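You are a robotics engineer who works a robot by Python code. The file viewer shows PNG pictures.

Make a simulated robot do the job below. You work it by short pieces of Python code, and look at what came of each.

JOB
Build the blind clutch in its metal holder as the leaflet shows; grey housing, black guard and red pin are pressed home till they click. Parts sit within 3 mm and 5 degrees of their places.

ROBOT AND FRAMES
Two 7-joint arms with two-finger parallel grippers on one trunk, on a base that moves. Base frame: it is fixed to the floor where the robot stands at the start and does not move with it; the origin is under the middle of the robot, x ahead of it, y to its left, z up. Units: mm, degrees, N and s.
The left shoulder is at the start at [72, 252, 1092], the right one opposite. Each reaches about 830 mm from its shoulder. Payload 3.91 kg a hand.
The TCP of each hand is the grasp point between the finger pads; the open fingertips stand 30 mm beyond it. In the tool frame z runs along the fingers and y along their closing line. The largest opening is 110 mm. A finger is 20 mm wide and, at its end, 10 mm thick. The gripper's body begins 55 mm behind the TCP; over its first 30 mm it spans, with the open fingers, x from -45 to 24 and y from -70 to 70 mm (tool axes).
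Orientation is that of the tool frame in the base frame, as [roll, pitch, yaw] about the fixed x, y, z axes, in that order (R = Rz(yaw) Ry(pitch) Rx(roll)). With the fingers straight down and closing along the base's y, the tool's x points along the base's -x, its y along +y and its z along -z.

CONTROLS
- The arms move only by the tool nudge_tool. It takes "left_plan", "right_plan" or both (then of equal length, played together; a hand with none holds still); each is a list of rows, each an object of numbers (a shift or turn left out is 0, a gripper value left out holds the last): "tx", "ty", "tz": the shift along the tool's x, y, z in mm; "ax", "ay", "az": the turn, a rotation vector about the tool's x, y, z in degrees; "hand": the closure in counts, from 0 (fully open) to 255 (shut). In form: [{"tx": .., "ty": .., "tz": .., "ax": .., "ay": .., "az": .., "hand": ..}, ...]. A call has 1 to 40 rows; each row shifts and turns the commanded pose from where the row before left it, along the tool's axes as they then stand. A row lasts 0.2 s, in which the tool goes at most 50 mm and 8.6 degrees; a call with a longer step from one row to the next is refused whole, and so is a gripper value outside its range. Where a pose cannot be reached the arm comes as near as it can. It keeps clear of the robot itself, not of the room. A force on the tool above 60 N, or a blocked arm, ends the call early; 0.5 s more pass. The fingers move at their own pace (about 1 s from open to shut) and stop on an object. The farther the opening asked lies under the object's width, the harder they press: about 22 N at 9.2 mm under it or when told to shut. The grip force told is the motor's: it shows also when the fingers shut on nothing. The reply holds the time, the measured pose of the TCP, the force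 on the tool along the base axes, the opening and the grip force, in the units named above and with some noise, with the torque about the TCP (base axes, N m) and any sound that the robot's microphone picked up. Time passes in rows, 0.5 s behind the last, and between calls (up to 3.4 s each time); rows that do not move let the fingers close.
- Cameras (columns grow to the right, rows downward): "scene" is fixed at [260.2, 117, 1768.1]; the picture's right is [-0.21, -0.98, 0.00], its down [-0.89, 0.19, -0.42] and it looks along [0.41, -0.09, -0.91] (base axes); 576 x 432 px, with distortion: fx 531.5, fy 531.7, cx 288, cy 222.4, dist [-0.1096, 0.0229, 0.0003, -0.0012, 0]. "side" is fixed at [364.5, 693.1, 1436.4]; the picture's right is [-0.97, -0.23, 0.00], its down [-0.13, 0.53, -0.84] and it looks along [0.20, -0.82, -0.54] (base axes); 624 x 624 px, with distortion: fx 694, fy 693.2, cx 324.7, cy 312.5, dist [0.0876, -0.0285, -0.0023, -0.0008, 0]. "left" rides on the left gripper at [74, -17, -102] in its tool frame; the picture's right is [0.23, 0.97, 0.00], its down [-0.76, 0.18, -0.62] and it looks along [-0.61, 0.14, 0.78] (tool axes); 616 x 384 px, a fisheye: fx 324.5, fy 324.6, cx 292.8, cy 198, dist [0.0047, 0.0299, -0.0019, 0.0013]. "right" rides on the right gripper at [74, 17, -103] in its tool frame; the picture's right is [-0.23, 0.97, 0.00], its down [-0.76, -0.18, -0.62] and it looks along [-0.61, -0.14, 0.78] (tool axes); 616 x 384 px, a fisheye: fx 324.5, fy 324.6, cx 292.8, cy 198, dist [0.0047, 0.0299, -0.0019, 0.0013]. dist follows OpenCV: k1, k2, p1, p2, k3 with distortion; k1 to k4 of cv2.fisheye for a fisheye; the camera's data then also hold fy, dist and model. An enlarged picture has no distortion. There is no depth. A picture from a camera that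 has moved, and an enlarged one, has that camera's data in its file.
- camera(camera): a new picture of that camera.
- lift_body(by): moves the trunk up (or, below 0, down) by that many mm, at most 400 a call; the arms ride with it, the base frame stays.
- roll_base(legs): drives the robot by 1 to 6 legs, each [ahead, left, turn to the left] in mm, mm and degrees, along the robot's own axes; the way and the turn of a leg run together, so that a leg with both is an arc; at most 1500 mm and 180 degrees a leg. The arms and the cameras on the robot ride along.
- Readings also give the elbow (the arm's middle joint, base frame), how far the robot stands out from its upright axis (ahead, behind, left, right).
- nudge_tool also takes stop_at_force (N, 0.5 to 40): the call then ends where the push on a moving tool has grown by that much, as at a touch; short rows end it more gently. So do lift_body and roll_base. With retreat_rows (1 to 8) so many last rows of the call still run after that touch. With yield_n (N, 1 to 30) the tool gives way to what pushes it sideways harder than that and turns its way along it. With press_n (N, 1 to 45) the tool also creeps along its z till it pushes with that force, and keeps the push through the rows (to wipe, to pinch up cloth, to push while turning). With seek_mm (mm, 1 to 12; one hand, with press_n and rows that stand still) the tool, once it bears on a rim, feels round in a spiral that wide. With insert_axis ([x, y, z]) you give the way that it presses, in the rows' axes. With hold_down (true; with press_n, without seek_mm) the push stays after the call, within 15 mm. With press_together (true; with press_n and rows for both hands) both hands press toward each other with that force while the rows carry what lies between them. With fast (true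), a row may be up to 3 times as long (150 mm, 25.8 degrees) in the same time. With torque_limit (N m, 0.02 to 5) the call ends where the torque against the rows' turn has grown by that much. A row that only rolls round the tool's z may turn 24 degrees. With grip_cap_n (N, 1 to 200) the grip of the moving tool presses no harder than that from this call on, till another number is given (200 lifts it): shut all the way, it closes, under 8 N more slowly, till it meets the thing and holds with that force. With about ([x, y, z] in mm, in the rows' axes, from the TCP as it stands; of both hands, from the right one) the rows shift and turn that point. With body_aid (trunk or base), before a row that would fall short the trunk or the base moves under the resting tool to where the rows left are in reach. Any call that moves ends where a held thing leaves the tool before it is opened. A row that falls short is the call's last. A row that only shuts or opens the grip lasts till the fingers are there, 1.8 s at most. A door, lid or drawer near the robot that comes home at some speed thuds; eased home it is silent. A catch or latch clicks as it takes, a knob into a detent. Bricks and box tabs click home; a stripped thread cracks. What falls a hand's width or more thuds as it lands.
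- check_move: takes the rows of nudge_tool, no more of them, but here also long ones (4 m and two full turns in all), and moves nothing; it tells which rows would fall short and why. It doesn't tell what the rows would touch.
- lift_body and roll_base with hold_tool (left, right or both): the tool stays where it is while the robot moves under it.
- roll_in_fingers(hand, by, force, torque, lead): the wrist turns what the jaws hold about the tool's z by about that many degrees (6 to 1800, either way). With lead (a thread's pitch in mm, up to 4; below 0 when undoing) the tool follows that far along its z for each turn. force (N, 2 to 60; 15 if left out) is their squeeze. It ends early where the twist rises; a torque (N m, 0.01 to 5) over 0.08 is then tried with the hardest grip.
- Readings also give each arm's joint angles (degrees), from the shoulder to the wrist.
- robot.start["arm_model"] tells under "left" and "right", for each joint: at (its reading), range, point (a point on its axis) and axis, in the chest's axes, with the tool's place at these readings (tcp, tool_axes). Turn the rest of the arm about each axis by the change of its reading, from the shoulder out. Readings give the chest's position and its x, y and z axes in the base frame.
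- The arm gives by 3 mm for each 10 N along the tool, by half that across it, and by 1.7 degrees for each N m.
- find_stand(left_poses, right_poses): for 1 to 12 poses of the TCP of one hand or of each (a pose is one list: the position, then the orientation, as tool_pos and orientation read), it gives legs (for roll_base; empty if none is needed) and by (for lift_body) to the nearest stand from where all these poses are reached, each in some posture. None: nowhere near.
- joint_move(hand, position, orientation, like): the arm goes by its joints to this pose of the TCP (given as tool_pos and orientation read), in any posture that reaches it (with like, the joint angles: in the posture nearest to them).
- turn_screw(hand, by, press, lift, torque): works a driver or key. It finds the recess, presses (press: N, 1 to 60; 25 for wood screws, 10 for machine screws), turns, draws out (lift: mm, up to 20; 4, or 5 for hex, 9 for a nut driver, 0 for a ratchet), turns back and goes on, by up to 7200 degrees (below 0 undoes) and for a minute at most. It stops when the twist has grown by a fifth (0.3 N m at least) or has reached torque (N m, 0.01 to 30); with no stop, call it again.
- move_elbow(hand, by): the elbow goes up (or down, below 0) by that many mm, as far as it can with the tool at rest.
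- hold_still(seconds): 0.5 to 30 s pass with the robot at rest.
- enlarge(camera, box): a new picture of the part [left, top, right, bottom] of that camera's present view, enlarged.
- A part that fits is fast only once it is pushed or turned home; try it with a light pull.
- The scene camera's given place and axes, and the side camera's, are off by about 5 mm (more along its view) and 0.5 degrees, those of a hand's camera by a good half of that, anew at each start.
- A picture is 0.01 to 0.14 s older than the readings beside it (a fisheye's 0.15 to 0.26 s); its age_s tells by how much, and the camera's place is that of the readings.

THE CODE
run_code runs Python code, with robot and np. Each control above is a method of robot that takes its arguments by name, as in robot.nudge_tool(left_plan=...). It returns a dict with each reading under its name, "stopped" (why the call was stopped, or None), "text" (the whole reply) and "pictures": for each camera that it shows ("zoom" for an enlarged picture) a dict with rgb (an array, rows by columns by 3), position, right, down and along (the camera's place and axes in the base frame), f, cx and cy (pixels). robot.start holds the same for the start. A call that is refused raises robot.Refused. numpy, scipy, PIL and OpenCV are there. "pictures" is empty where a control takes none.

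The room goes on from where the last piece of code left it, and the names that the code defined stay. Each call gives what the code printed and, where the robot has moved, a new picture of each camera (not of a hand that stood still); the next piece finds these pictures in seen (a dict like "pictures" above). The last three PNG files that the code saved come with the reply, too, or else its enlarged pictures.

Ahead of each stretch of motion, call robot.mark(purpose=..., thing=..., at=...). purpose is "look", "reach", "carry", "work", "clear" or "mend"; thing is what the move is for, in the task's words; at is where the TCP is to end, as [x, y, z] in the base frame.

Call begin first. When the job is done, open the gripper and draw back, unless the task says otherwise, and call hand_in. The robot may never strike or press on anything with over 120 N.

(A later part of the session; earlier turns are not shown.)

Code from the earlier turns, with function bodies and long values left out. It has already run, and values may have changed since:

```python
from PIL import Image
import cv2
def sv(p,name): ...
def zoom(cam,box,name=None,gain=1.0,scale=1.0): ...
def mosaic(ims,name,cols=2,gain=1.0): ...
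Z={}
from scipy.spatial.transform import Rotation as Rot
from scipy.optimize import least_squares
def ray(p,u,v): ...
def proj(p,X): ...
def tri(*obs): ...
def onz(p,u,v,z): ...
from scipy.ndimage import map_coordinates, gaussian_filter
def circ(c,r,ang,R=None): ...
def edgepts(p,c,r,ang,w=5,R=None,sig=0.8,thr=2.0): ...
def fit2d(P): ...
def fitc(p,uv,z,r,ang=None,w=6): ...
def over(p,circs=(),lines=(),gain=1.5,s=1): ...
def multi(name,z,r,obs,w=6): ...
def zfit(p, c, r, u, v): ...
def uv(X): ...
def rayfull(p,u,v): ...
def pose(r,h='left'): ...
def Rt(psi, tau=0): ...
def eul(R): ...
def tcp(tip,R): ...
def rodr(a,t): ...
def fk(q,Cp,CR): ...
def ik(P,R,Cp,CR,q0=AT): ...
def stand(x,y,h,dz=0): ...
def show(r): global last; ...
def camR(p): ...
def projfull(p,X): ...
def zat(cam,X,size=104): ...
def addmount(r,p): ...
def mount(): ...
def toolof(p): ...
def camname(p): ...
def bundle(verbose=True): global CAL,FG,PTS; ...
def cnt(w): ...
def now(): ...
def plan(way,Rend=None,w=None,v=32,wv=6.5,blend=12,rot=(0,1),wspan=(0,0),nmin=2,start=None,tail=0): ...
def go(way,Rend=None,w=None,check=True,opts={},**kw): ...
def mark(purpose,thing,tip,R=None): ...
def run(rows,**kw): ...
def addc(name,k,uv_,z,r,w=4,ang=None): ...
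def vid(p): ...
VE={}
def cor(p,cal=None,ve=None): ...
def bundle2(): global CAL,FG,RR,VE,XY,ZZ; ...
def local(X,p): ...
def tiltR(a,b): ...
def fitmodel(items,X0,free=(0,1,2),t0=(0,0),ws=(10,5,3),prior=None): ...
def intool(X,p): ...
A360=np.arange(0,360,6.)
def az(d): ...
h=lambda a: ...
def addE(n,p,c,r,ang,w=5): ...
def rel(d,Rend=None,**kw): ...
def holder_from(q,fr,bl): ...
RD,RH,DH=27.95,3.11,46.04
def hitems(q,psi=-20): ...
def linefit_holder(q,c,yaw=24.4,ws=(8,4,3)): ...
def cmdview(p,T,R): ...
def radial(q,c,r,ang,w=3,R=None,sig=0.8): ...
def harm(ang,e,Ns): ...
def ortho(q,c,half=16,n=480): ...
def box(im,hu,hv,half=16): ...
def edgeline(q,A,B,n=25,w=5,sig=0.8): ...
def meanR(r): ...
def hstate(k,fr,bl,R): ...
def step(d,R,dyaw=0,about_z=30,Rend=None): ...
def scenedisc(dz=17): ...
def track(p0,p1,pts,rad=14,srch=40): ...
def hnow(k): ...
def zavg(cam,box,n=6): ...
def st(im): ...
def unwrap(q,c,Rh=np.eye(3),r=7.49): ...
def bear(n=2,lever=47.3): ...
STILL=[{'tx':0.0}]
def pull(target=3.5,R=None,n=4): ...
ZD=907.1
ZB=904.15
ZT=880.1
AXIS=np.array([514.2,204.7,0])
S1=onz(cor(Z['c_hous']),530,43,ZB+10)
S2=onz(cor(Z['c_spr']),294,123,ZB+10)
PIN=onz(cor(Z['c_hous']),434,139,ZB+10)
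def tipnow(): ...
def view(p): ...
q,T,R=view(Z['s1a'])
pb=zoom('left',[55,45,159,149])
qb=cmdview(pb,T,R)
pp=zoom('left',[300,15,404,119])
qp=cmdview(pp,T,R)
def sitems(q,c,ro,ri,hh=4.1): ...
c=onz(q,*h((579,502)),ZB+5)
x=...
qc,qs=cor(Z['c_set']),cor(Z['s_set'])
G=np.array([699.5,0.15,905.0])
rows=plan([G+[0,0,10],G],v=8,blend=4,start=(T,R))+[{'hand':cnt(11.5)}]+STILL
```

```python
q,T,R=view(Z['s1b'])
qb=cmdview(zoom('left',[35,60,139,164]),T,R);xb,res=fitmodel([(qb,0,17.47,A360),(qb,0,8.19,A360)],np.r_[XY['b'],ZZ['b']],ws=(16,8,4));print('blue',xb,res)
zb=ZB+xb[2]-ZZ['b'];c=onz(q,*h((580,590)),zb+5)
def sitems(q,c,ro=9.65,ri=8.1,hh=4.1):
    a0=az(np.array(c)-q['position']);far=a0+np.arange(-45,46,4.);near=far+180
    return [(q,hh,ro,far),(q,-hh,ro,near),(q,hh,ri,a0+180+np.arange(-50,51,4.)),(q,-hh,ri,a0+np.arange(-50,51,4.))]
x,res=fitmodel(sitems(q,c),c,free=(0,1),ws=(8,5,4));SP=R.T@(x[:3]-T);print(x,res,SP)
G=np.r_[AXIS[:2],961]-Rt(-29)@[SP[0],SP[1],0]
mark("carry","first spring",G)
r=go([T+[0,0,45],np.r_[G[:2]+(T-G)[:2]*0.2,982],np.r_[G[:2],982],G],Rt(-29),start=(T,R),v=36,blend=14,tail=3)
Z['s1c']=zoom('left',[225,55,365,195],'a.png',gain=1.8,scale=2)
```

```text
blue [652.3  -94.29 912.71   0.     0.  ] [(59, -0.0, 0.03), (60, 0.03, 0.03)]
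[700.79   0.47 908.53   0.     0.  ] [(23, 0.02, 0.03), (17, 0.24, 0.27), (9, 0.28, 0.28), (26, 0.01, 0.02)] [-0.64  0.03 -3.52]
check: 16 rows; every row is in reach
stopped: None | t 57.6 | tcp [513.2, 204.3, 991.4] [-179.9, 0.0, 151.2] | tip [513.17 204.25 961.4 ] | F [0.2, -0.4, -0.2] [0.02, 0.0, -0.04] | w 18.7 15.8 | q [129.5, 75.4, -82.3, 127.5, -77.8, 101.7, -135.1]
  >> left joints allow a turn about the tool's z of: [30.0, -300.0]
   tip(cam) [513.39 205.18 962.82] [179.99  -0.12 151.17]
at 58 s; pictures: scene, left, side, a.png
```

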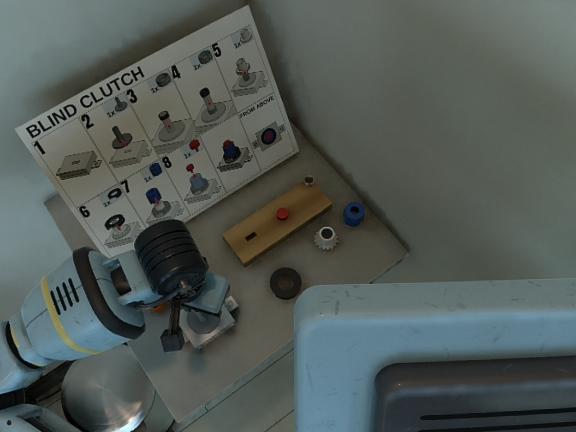

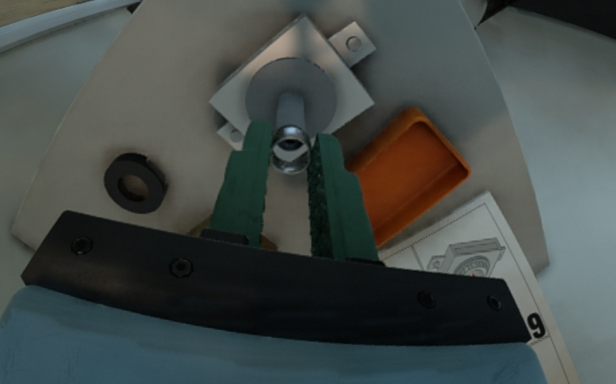

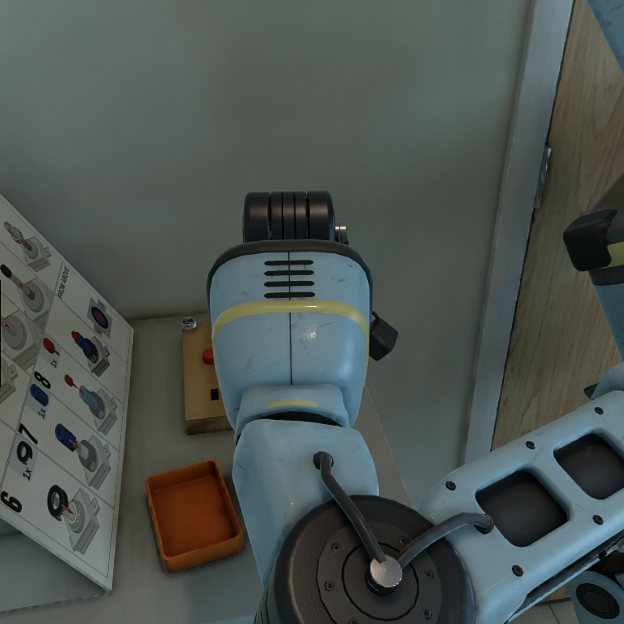

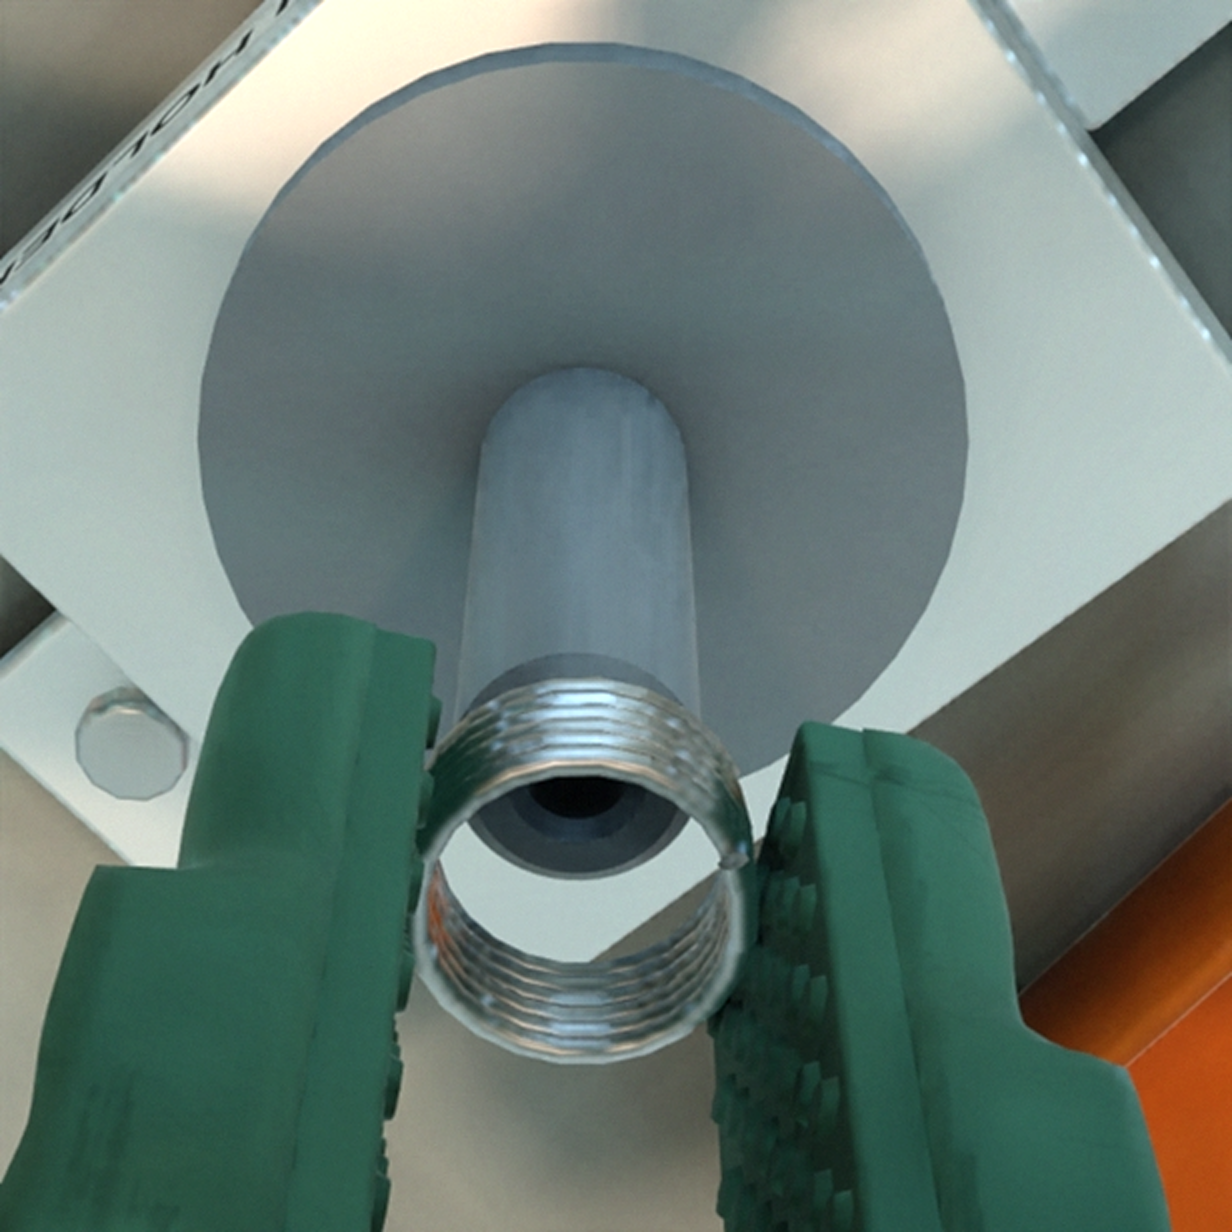

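```python
q,T,R=view(Z['s1c'])
def postitems(q,hole=None,side=110):
    a0=az(np.r_[AXIS[:2],ZD]-q['position'])
    it=[(q,-5,RD,a0+180+np.arange(-45,46,3.)),(q,0,RD,a0+180+np.r_[np.arange(-side,-70,3.),np.arange(70,side,3.)])]
    if hole is not None: it.append((q,DH,RH,a0+hole))
    return it
xp,res=fitmodel(postitems(q,np.arange(-55,56,4.)),np.r_[AXIS[:2],ZD],ws=(8,4,3));print(xp,res)
c=onz(q,*h((580,869)),(T+R@SP)[2]);x,res=fitmodel(sitems(q,c),c,free=(0,1),ws=(4,3));print(c,x,res,R.T@(x[:3]-T),R.T@(c-T));print('offset',xp[:3]-x[:3])
Image.fromarray(over(q,[(xp[:3],RD),(xp[:3]+[0,0,DH],RH),(xp[:3]+[0,0,DH],7.49),(x[:3]+[0,0,4.1],9.65),(x[:3]-[0,0,4.1],9.65)],s=2,gain=1.8)).save('a.png')
```

```text
[514.24 203.99 906.67   0.     0.  ] [(31, 0.0, 0.03), (28, 0.04, 0.04), (28, -0.0, 0.0)]
[513.43 204.54 965.62] [513.56 204.58 965.62   0.     0.  ] [(7, 0.25, 0.25), (22, -0.04, 0.06), (26, 0.03, 0.03), (5, 0.1, 0.17)] [-0.31  0.01 -3.52] [-0.21 -0.09 -3.52]
offset [  0.67  -0.59 -58.95]
at 58 s; pictures: a.png
```

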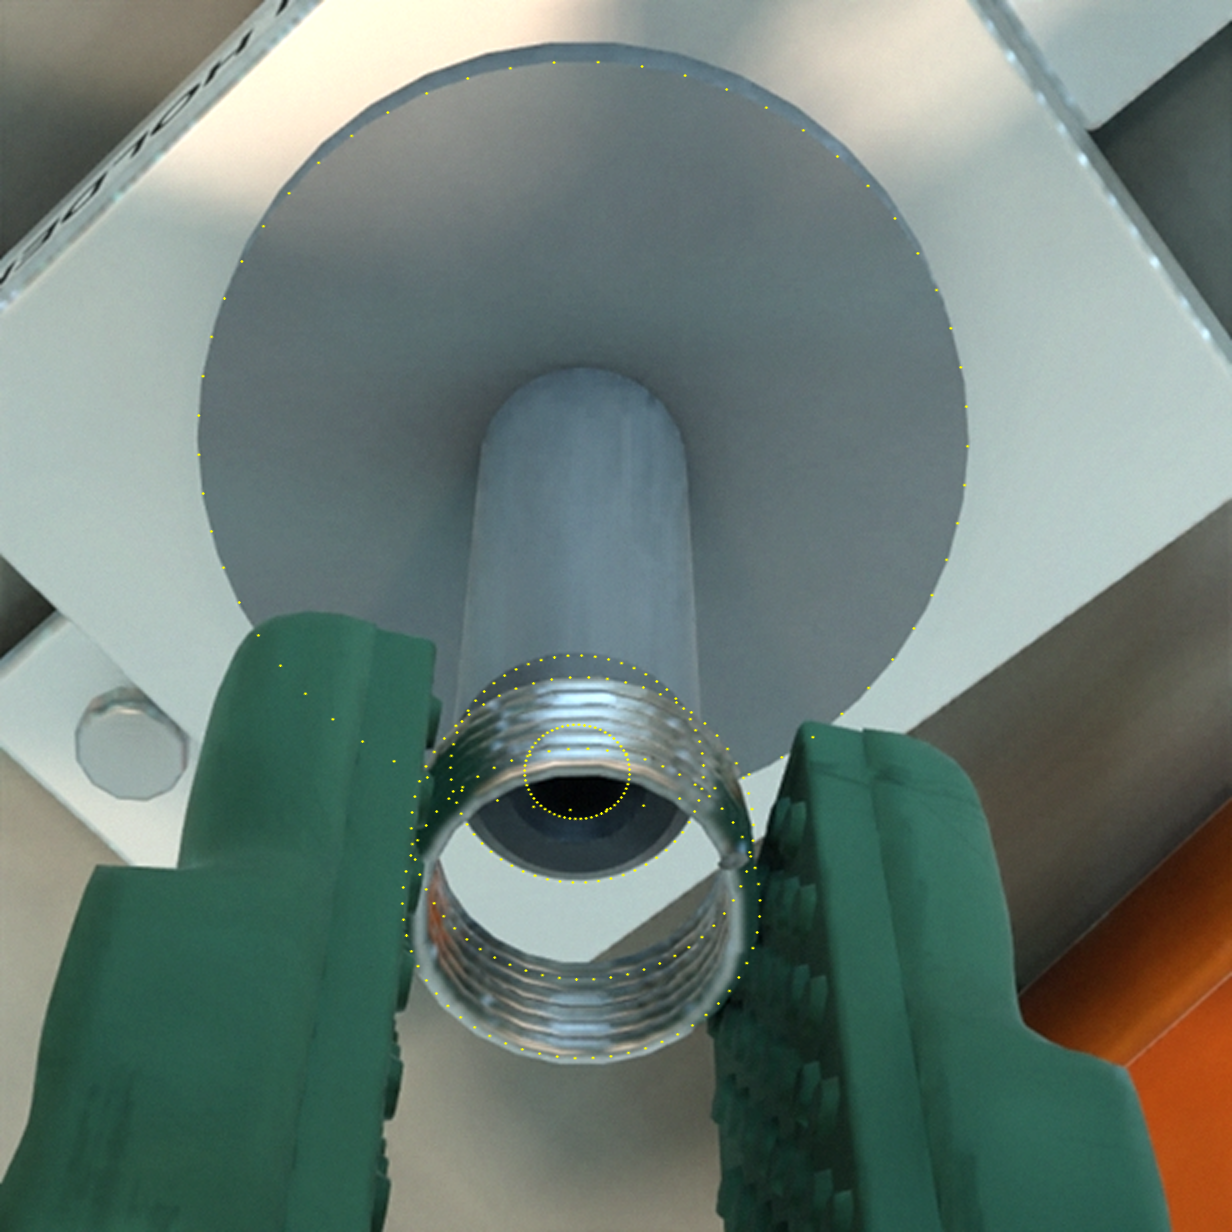

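```python
def down(R,dzs,first=(0,0)):
    return [step([first[0]*(i==0),first[1]*(i==0),-d],R) for i,d in enumerate(dzs)]
mark("carry","first spring",[514,204.2,908.2])
dzs=[1.0,2,2,2,3,5,5,5,5,5,5,5,4,2.5,1.4,0.8];print(sum(dzs))
r=run(down(R,dzs,(0.65,-0.55))+STILL*2,stop_at_force=4)
Z['s1d']=zoom('left',[215,75,365,225],'a.png',gain=1.8,scale=2)
```

```text
53.7
stopped: stopped in row 6 (left hand): the force on the tool changed by as much as was asked; the commanded pose now lies on the row's line, as far along as the tool got | t 59.4 | tcp [514.3, 204.9, 983.3] [-179.9, 0.0, 151.2] | tip [514.27 204.85 953.3 ] | F [-0.2, -0.2, 0.3] [0.01, -0.03, -0.01] | w 18.7 15.4 | q [128.1, 75.5, -82.4, 127.8, -78.9, 100.7, -135.2]
  >> left joints allow a turn about the tool's z of: [30.0, -300.0]
  >> stopped in row 6 (left hand): the force on the tool changed by as much as was asked; the commanded pose now lies on the row's line, as far along as the tool got
   tip(cam) [515.05 205.37 953.68] [-179.92   -0.14  151.13]
at 59 s; pictures: scene, left, side, a.png
```

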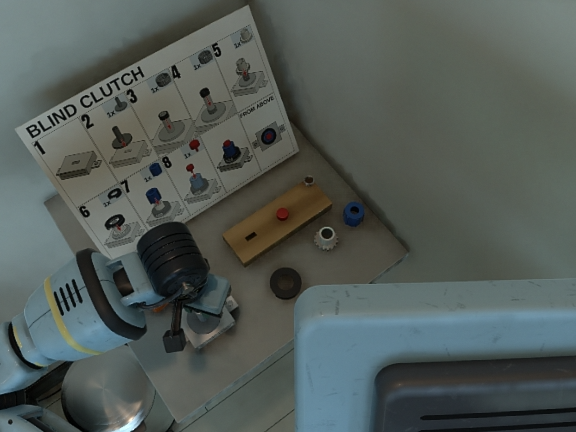

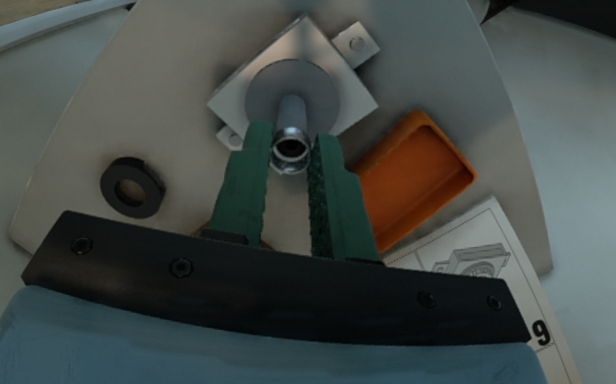

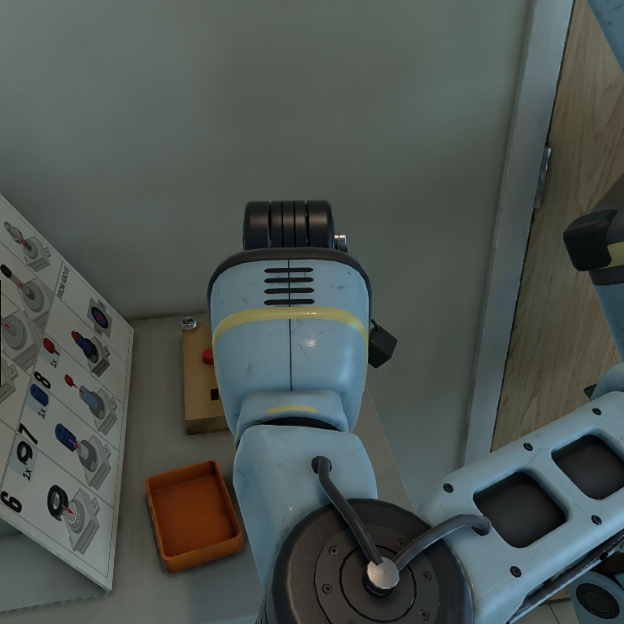

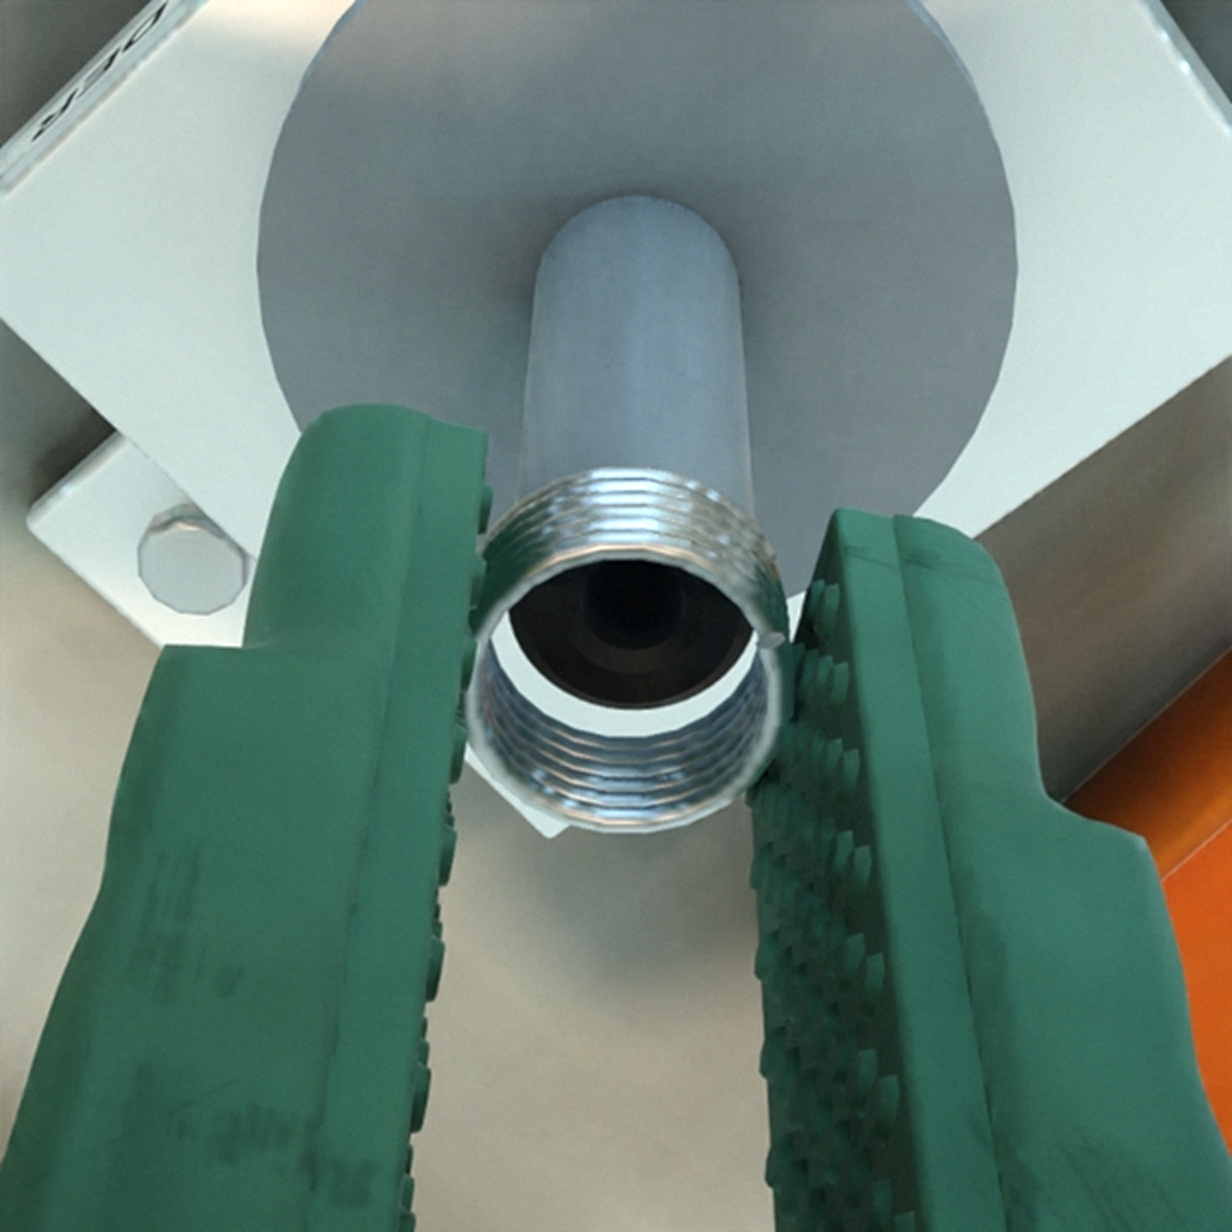

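```python
Z['s1e']=zoom('left',[225,55,365,195]);q,T,R=view(Z['s1e'])
a0=az(np.r_[AXIS[:2],ZD]-q['position'])
xp,res=fitmodel(postitems(q)+[(q,47.3,6.3,a0+np.arange(-30,31,4.))],np.r_[AXIS[:2],ZD],ws=(10,5,3));print(xp,res,R.T@(xp[:3]-T))
c=T+R@[-.3,0,-3.52]
for fr in [(0,1),(0,1,2)]:
    x,res=fitmodel(sitems(q,c,9.55,8.1,4.5),c,free=fr,ws=(5,4,4));print(x,res,R.T@(x[:3]-T));print('offset',xp[:3]-x[:3])
print(track(Z['s1c'],Z['s1e'],[h((733,860)),h((580,1030)),h((580,730))],rad=16,srch=10)-np.array([h((733,860)),h((580,1030)),h((580,730))]))
Image.fromarray(over(q,[(xp[:3],RD),(xp[:3]+[0,0,DH],RH),(xp[:3]+[0,0,DH],7.49),(x[:3]+[0,0,4.5],9.55),(x[:3]-[0,0,4.5],9.55)],s=2,gain=1.8)).save('a.png')
qs=cor(zat('scene',[514,205,950],64));Image.fromarray(over(qs,[(np.array([514.29,205.12,907.43])+[0,0,47.5],9.6)],s=2,gain=2)).save('b.png')
```

```text
[514.54 205.44 906.85   0.     0.  ] [(31, 0.0, 0.03), (28, -0.09, 0.09), (16, 0.07, 0.07)] [ 0.21  0.3  46.63]
[515.34 205.19 957.01   0.     0.  ] [(22, -0.06, 0.1), (19, -0.01, 0.06), (8, 0.24, 0.24), (19, 0.23, 0.23)] [-0.55  0.39 -3.52]
offset [ -0.79   0.25 -50.15]
[515.35 205.18 956.97   0.     0.  ] [(21, -0.04, 0.11), (19, -0.01, 0.06), (8, 0.23, 0.23), (19, 0.23, 0.23)] [-0.56  0.39 -3.48]
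offset [ -0.81   0.26 -50.11]
[[ 0.84  9.33]
 [ 0.63  0.2 ]
 [-0.48  0.  ]]
at 59 s; pictures: a.png, b.png
```

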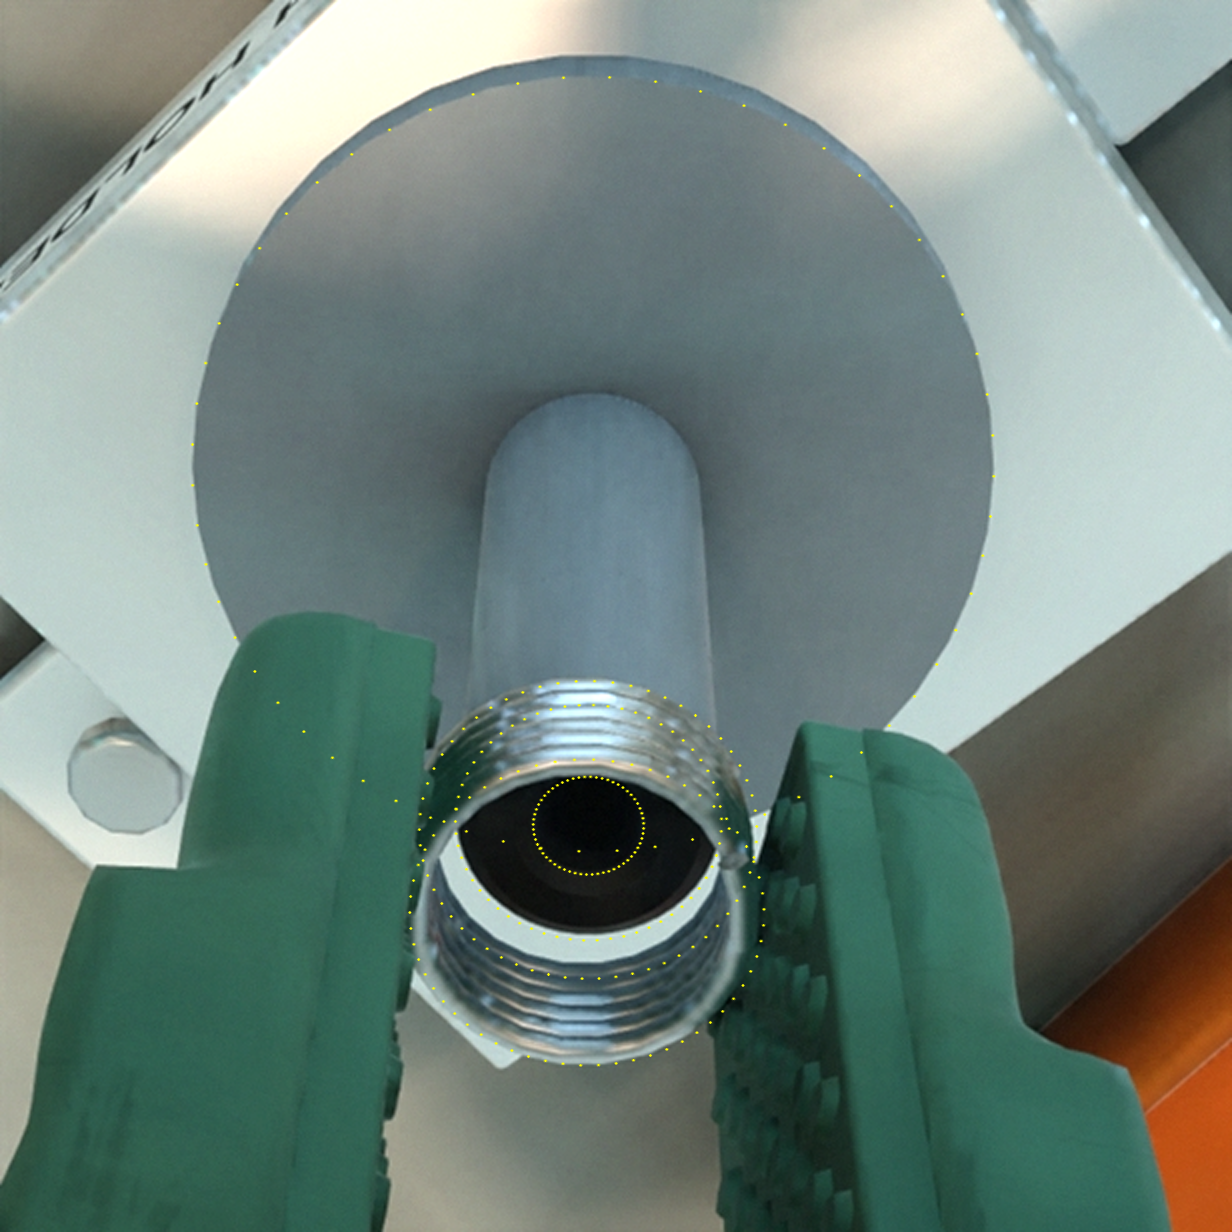

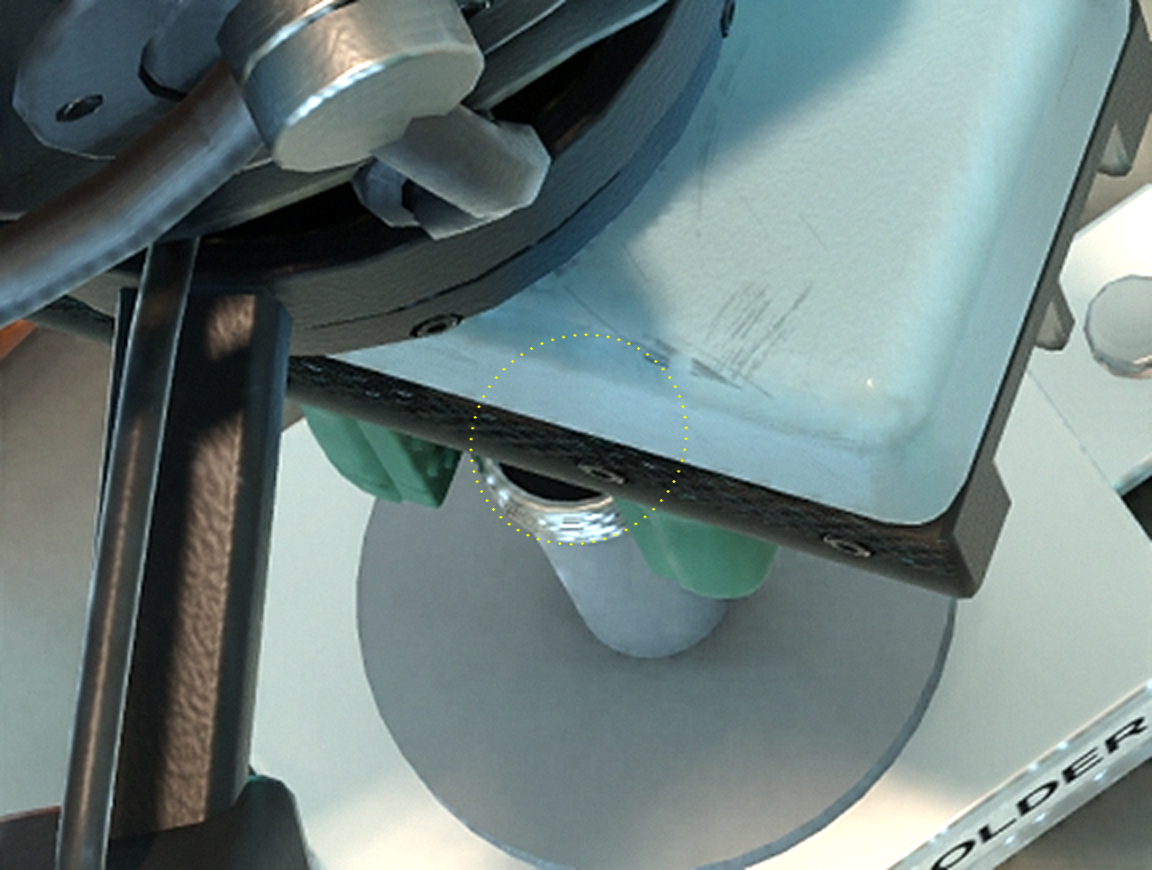

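```python
mark("carry","first spring",[514,204.8,908.4])
dzs=[-0.3,0,0.6,1.2,2,3,4.5,5,5,5,5,5,4,2.5,1.5,0.9];print(sum(dzs))
r=run(down(R,dzs,(R@[0.6,0.25,0])[:2])+STILL*2,stop_at_force=4)
Z['s1d']=zoom('left',[215,75,365,225],'a.png',gain=1.8,scale=2)
```

```text
44.9
stopped: None | t 63.2 | tcp [514.4, 204.0, 939.3] [-179.9, 0.0, 151.2] | tip [514.37 203.95 909.3 ] | F [0.5, 0.3, 0.8] [0.04, 0.01, 0.03] | w 18.7 15.2 | q [122.4, 76.7, -84.8, 129.6, -84.9, 95.3, -135.6]
  >> left joints allow a turn about the tool's z of: [30.0, -300.0]
   tip(cam) [513.22 203.93 909.23] [-179.95   -0.18  151.18]
at 63 s; pictures: scene, left, side, a.png
```

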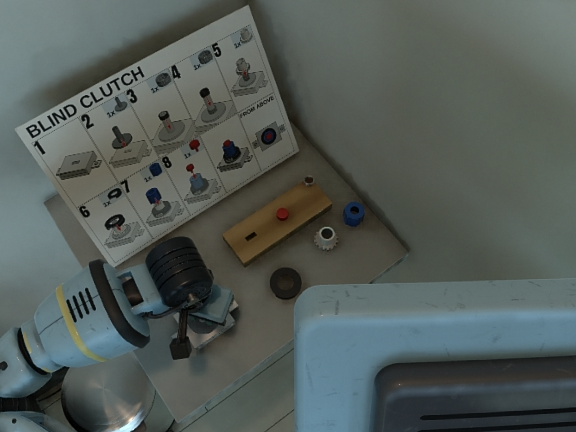

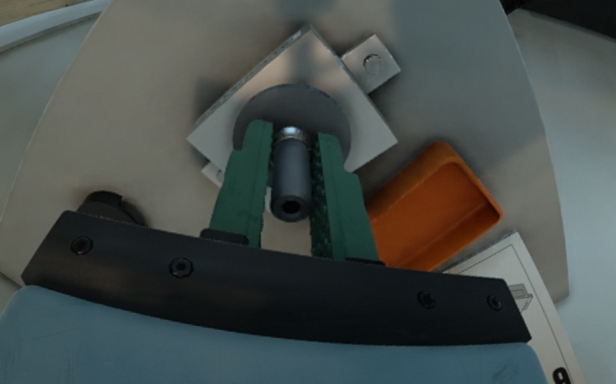

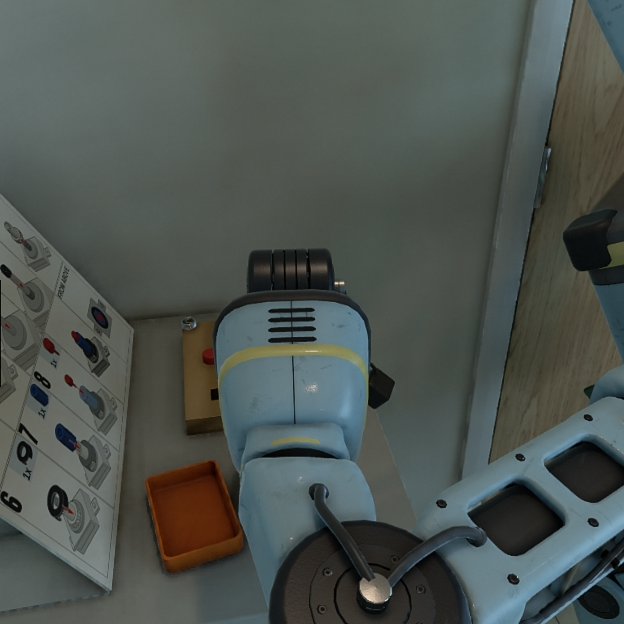

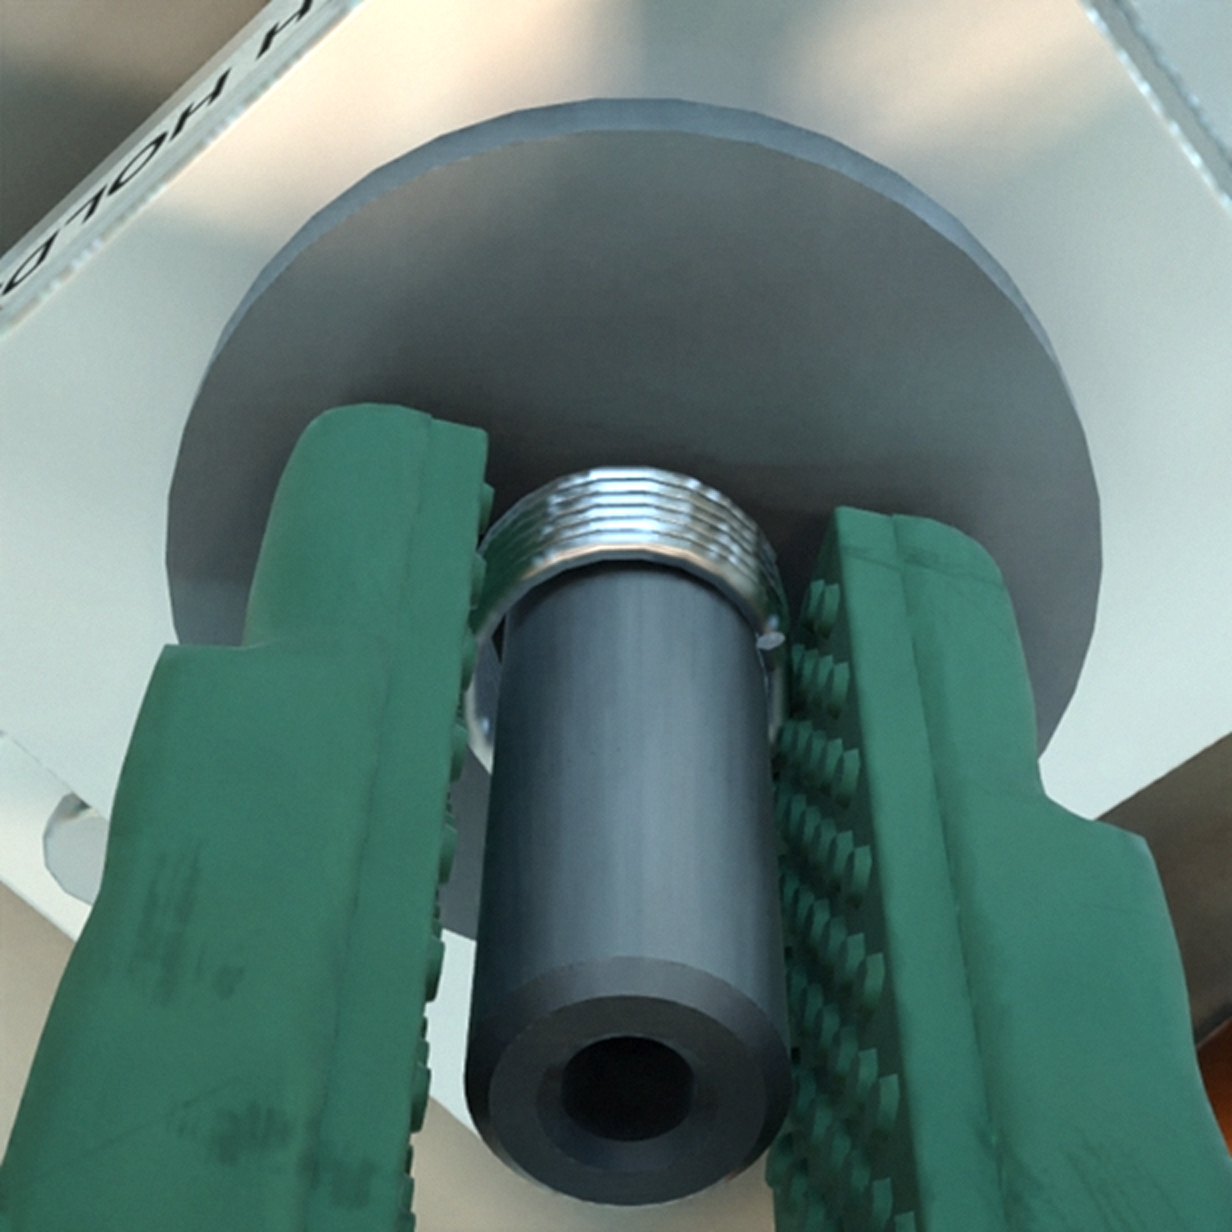

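```python
q,T,R=view(Z['s1d'])
xp,res=fitmodel(postitems(q,A360,100),np.r_[AXIS[:2],ZD],ws=(10,5,3));print(xp,res,R.T@(xp[:3]-T))
print('wall',uv(onz(cor(Z['c_corner']),345,903-624,ZT)),uv(onz(cor(Z['s_corner']),944-624,899-624,ZT)),uv(onz(cor(Z['c_gear']),490,585-435,ZT)),uv(S2),uv(np.r_[XY['b'],0]))
d=xp[:3]-(T+R@[-.4,.05,1.48]);print(d)
mark("carry","first spring",T+d)
r=run([step([d[0]*.5,d[1]*.5,d[2]+0.1],R),{'tx':0.0}])
mark("clear","first spring",T+[0,0,55])
r=run([{'hand':cnt(32)}])
T,R=tipnow();R2=Rt(-38,12);fw=np.array([np.cos(np.radians(-38)),np.sin(np.radians(-38)),0])
G=np.r_[S2[:2],ZB+25]+1.0*fw
mark("reach","second spring",G,R2)
r=go([T+[0,0,68],np.r_[G[:2]-10*fw[:2],ZB+60],G],R2,start=(T,R),v=36,blend=16,tail=3,rot=(0.18,0.7))
Z['s2a']=zoom('left',[235,85,355,205],'a.png',gain=1.5,scale=2)
Z['s_set']=zat('side',[514,205,925]);sv(Z['s_set'],'b.png')
```

```text
[514.21 204.17 906.25   0.     0.  ] [(31, -0.0, 0.03), (20, -0.0, 0.0), (60, 0.03, 0.05)] [-0.26  0.41  3.02]
wall [ 439.99 -392.26  880.1 ] [ 441.16 -392.11  880.1 ] [ 533.92 -394.59  880.1 ] [ 654.09 -324.2   914.15] [ 555.86 -353.12    0.  ]
[ 0.04  0.38 -1.54]
stopped: None | t 63.7 | tcp [513.7, 204.1, 938.6] [180.0, 0.0, 151.2] | tip [513.7 204.1 908.6] | F [-0.3, 0.1, 2.3] [0.04, -0.04, 0.0] | w 18.7 15.2 | q [122.2, 76.7, -84.9, 129.6, -85.1, 95.1, -135.6]
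  >> left joints allow a turn about the tool's z of: [30.0, -300.0]
   tip(cam) [514.72 205.21 908.49] [-179.97   -0.14  151.16]
stopped: None | t 64.3 | tcp [513.3, 203.2, 938.1] [180.0, 0.0, 151.2] | tip [513.3 203.2 908.1] | F [0.3, 0.1, -0.5] [0.01, 0.01, 0.02] | w 31.7 0.2 | q [122.1, 76.7, -85.0, 129.6, -85.3, 95.0, -135.5]
  >> left joints allow a turn about the tool's z of: [30.0, -300.0]
   tip(cam) [513.43 204.71 907.3 ] [-179.98   -0.13  151.15]
check: 19 rows; every row is in reach
stopped: None | t 68.2 | tcp [726.5, -22.4, 958.3] [179.9, 12.0, 141.9] | tip [731.44 -26.21 928.96] | F [-0.2, -0.5, 0.0] [-0.01, 0.01, -0.01] | w 31.7 0.0 | q [122.8, 29.9, -84.8, 71.0, -94.8, 85.9, -157.0]
  >> left joints allow a turn about the tool's z of: [10.0, -330.0]
   tip(cam) [731.09 -26.09 930.93] [179.85  11.94 141.74]
at 68 s; pictures: scene, left, side, a.png, b.png
```

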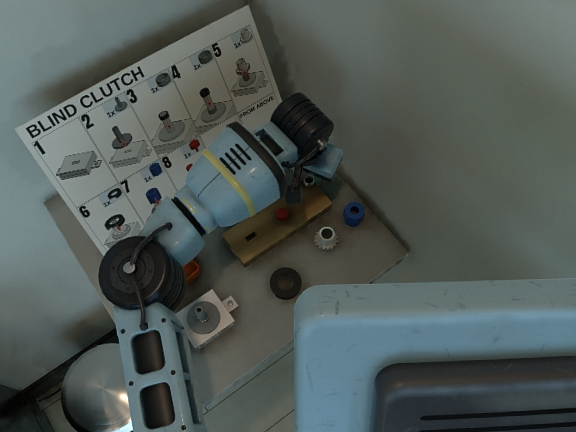

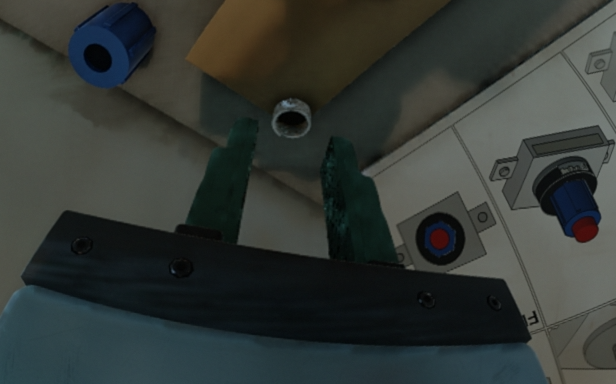

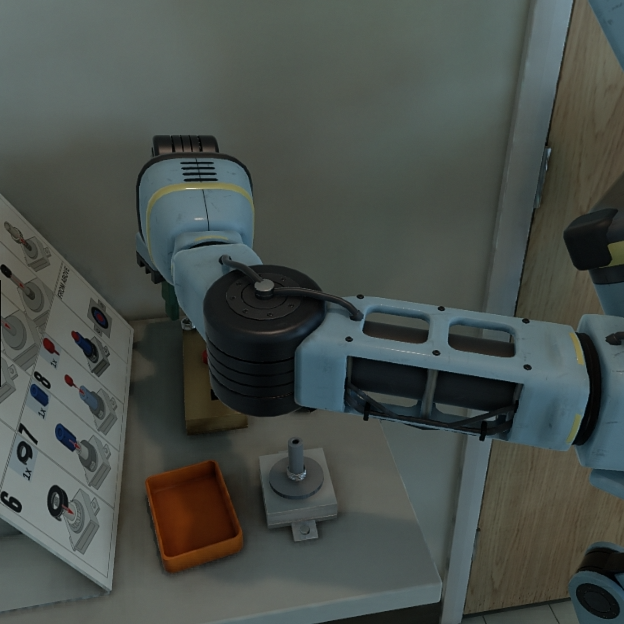

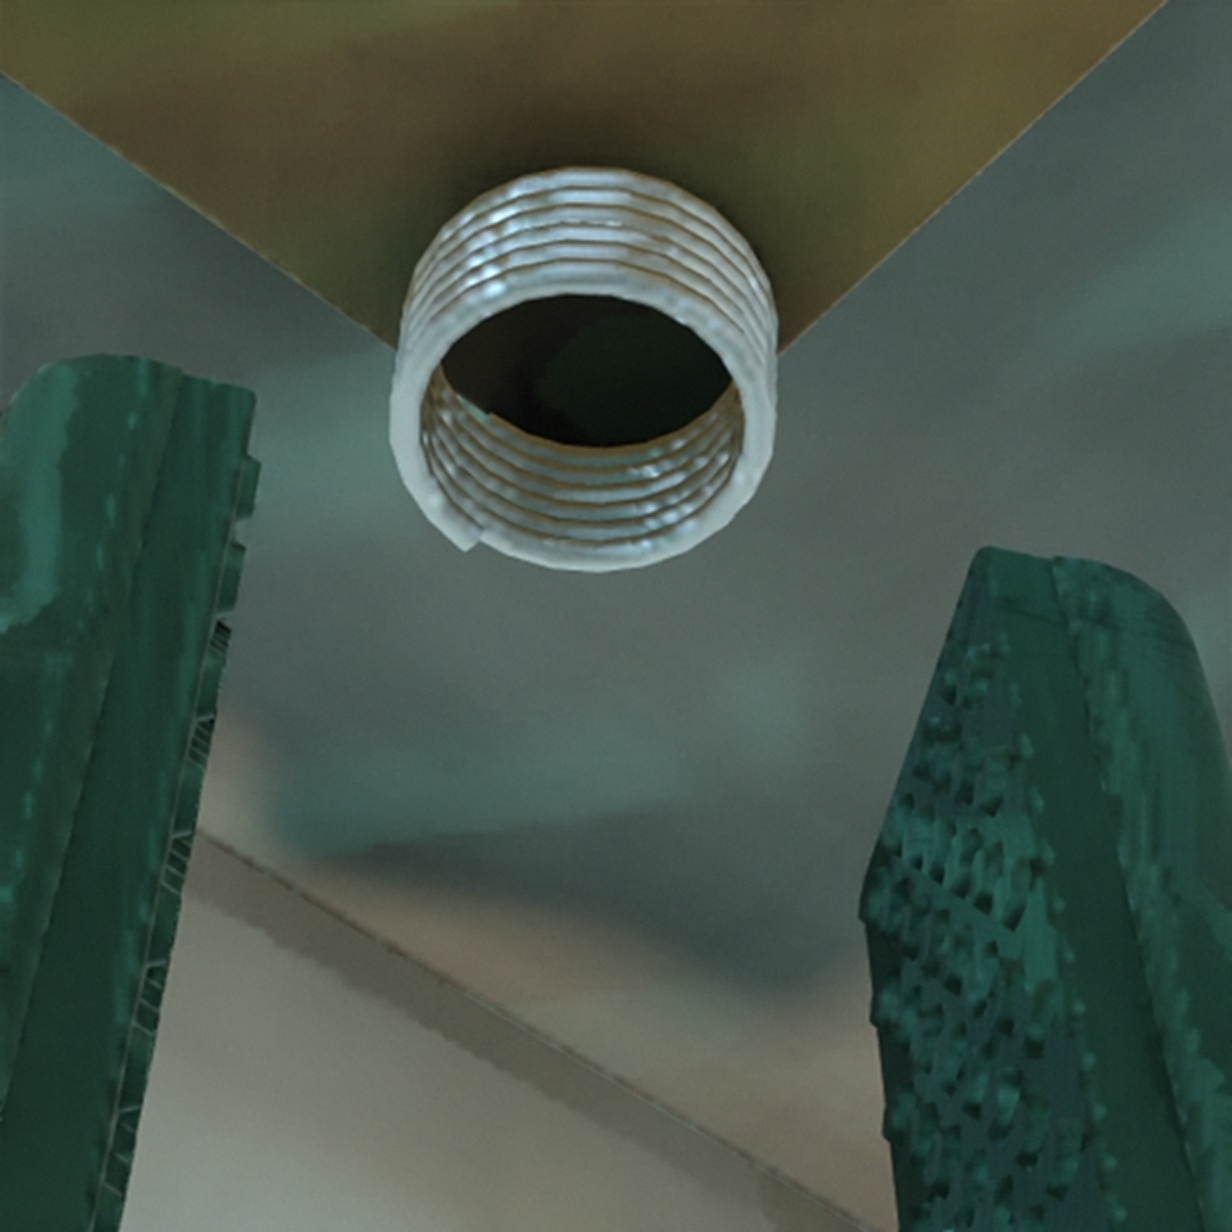

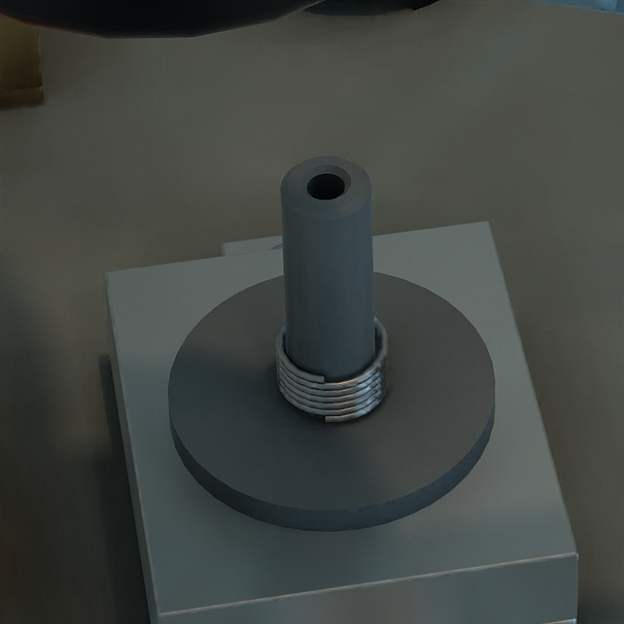

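```python
RS,WR,PIT=8.85,0.8,1.68
def helix(c,a,aend,top,Rs=np.eye(3)):
    a=np.array(a,float);z=(4.2-PIT*((aend-a)%360)/360) if top else (-4.2+PIT*((a-aend)%360)/360)
    return np.array(c)+np.stack([RS*np.cos(np.radians(a)),RS*np.sin(np.radians(a)),z],-1)@Rs.T
def fitspring(q,c,aend,free=(0,1,2),span=(88,60,50,45),ws=(8,5,3)):
    im=gaussian_filter(q['rgb'].astype(float),(.8,.8,0));x=np.r_[np.array(c,float),0,0];free=list(free)
    a0=az(x[:3]-q['position']);segs=[]
    for (base,top,sg),sp in zip([(0,True,1),(180,False,1),(180,True,-1),(0,False,-1)],span):
        if sp:
            a=a0+base+np.arange(-sp,sp+1,3.);a=a[abs((a-aend+180)%360-180)>9];segs.append((a,top,sg))
    def sil(x):
        Q=[];N=[];Rs=tiltR(*x[3:])
        for a,top,sg in segs:
            P=helix(x[:3],a,aend,top,Rs);t=helix(x[:3],a+.1,aend,top,Rs)-P;n=np.cross(t,P-q['position']);n/=np.linalg.norm(n,axis=1)[:,None]
            rad=np.stack([np.cos(np.radians(a)),np.sin(np.radians(a)),0*a],-1);n*=np.sign((n*rad).sum(1))[:,None]*sg
            a_=proj(q,P+WR*n);b_=proj(q,P+(WR+.01)*n);tt=proj(q,P+WR*n+t)-a_;nn=np.stack([tt[:,1],-tt[:,0]],-1);nn/=np.linalg.norm(nn,axis=1)[:,None];Q.append(a_);N.append(nn*np.sign((nn*(b_-a_)).sum(1))[:,None])
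        return np.concatenate(Q),np.concatenate(N)
    for w in ws:
        Q,N=sil(x);s=np.arange(-w,w+.01,.25);E=[];ok=[]
        for qi,ni in zip(Q,N):
            pts=qi+s[:,None]*ni;v=np.stack([map_coordinates(im[...,k],[pts[:,1],pts[:,0]],order=1) for k in range(3)],-1);g=np.linalg.norm(v[4:]-v[:-4],axis=1);i=g.argmax();E.append(pts[i+2]);ok.append(0<i<len(g)-1)
        E=np.array(E);ok=np.array(ok)
        def f(y):
            xx=x.copy();xx[free]=y;Q,N=sil(xx);return ((E-Q)*N).sum(1)[ok]
        o=least_squares(f,x[free],loss='soft_l1',f_scale=1.5);x[free]=o.x
    e=((E-sil(x)[0])*N).sum(1);k=np.cumsum([0]+[len(s_[0]) for s_ in segs])
    return x,[(int(ok[i:j].sum()),round(float(np.median(e[i:j])),1)) for i,j in zip(k[:-1],k[1:])],sil(x)[0]
def dots(q,Q,gain=1.6,s=2):
    im=over(q,gain=gain,s=s)
    for a in Q: cv2.circle(im,tuple(np.round(((a+.5)*s-.5)*16).astype(int)),16,(255,255,0),-1,cv2.LINE_AA,4)
    return im
q,T,R=view(Z['s2a']);print(T)
qb=cmdview(zoom('left',[55,0,159,104]),T,R);xb,res=fitmodel([(qb,0,17.47,A360),(qb,0,8.19,A360)],np.r_[XY['b'],ZZ['b']],ws=(20,10,5,3));print('blue',xb,res)
zb=ZB+xb[2]-ZZ['b'];c=onz(q,*h((587,370)),zb+5)
for fr in [(0,1,2),(0,1)]:
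    x,res,Q=fitspring(q,c,-63,fr);print(x,res)
Image.fromarray(dots(q,Q)).save('a.png')
Z['leaf_top']=zavg('left',[388,188,492,292],3);Z['leaf_fin']=zavg('left',[490,115,616,250],3)
mosaic([np.rot90(Z['leaf_top']['rgb'],2),np.rot90(Z['leaf_fin']['rgb'],2)],'b.png',gain=2.5)
```

```text
[731.27 -26.15 929.94]
blue [652.7  -93.65 912.43   0.     0.  ] [(59, -0.02, 0.03), (60, 0.03, 0.03)]
[729.45 -25.83 911.41   0.     0.  ] [(53, -0.3), (40, 0.4), (4, 3.0), (15, -0.0)]
[731.7  -27.1  908.26   0.     0.  ] [(47, 0.8), (11, 3.3), (34, -0.1), (15, 1.2)]
at 68 s; pictures: a.png, b.png
```

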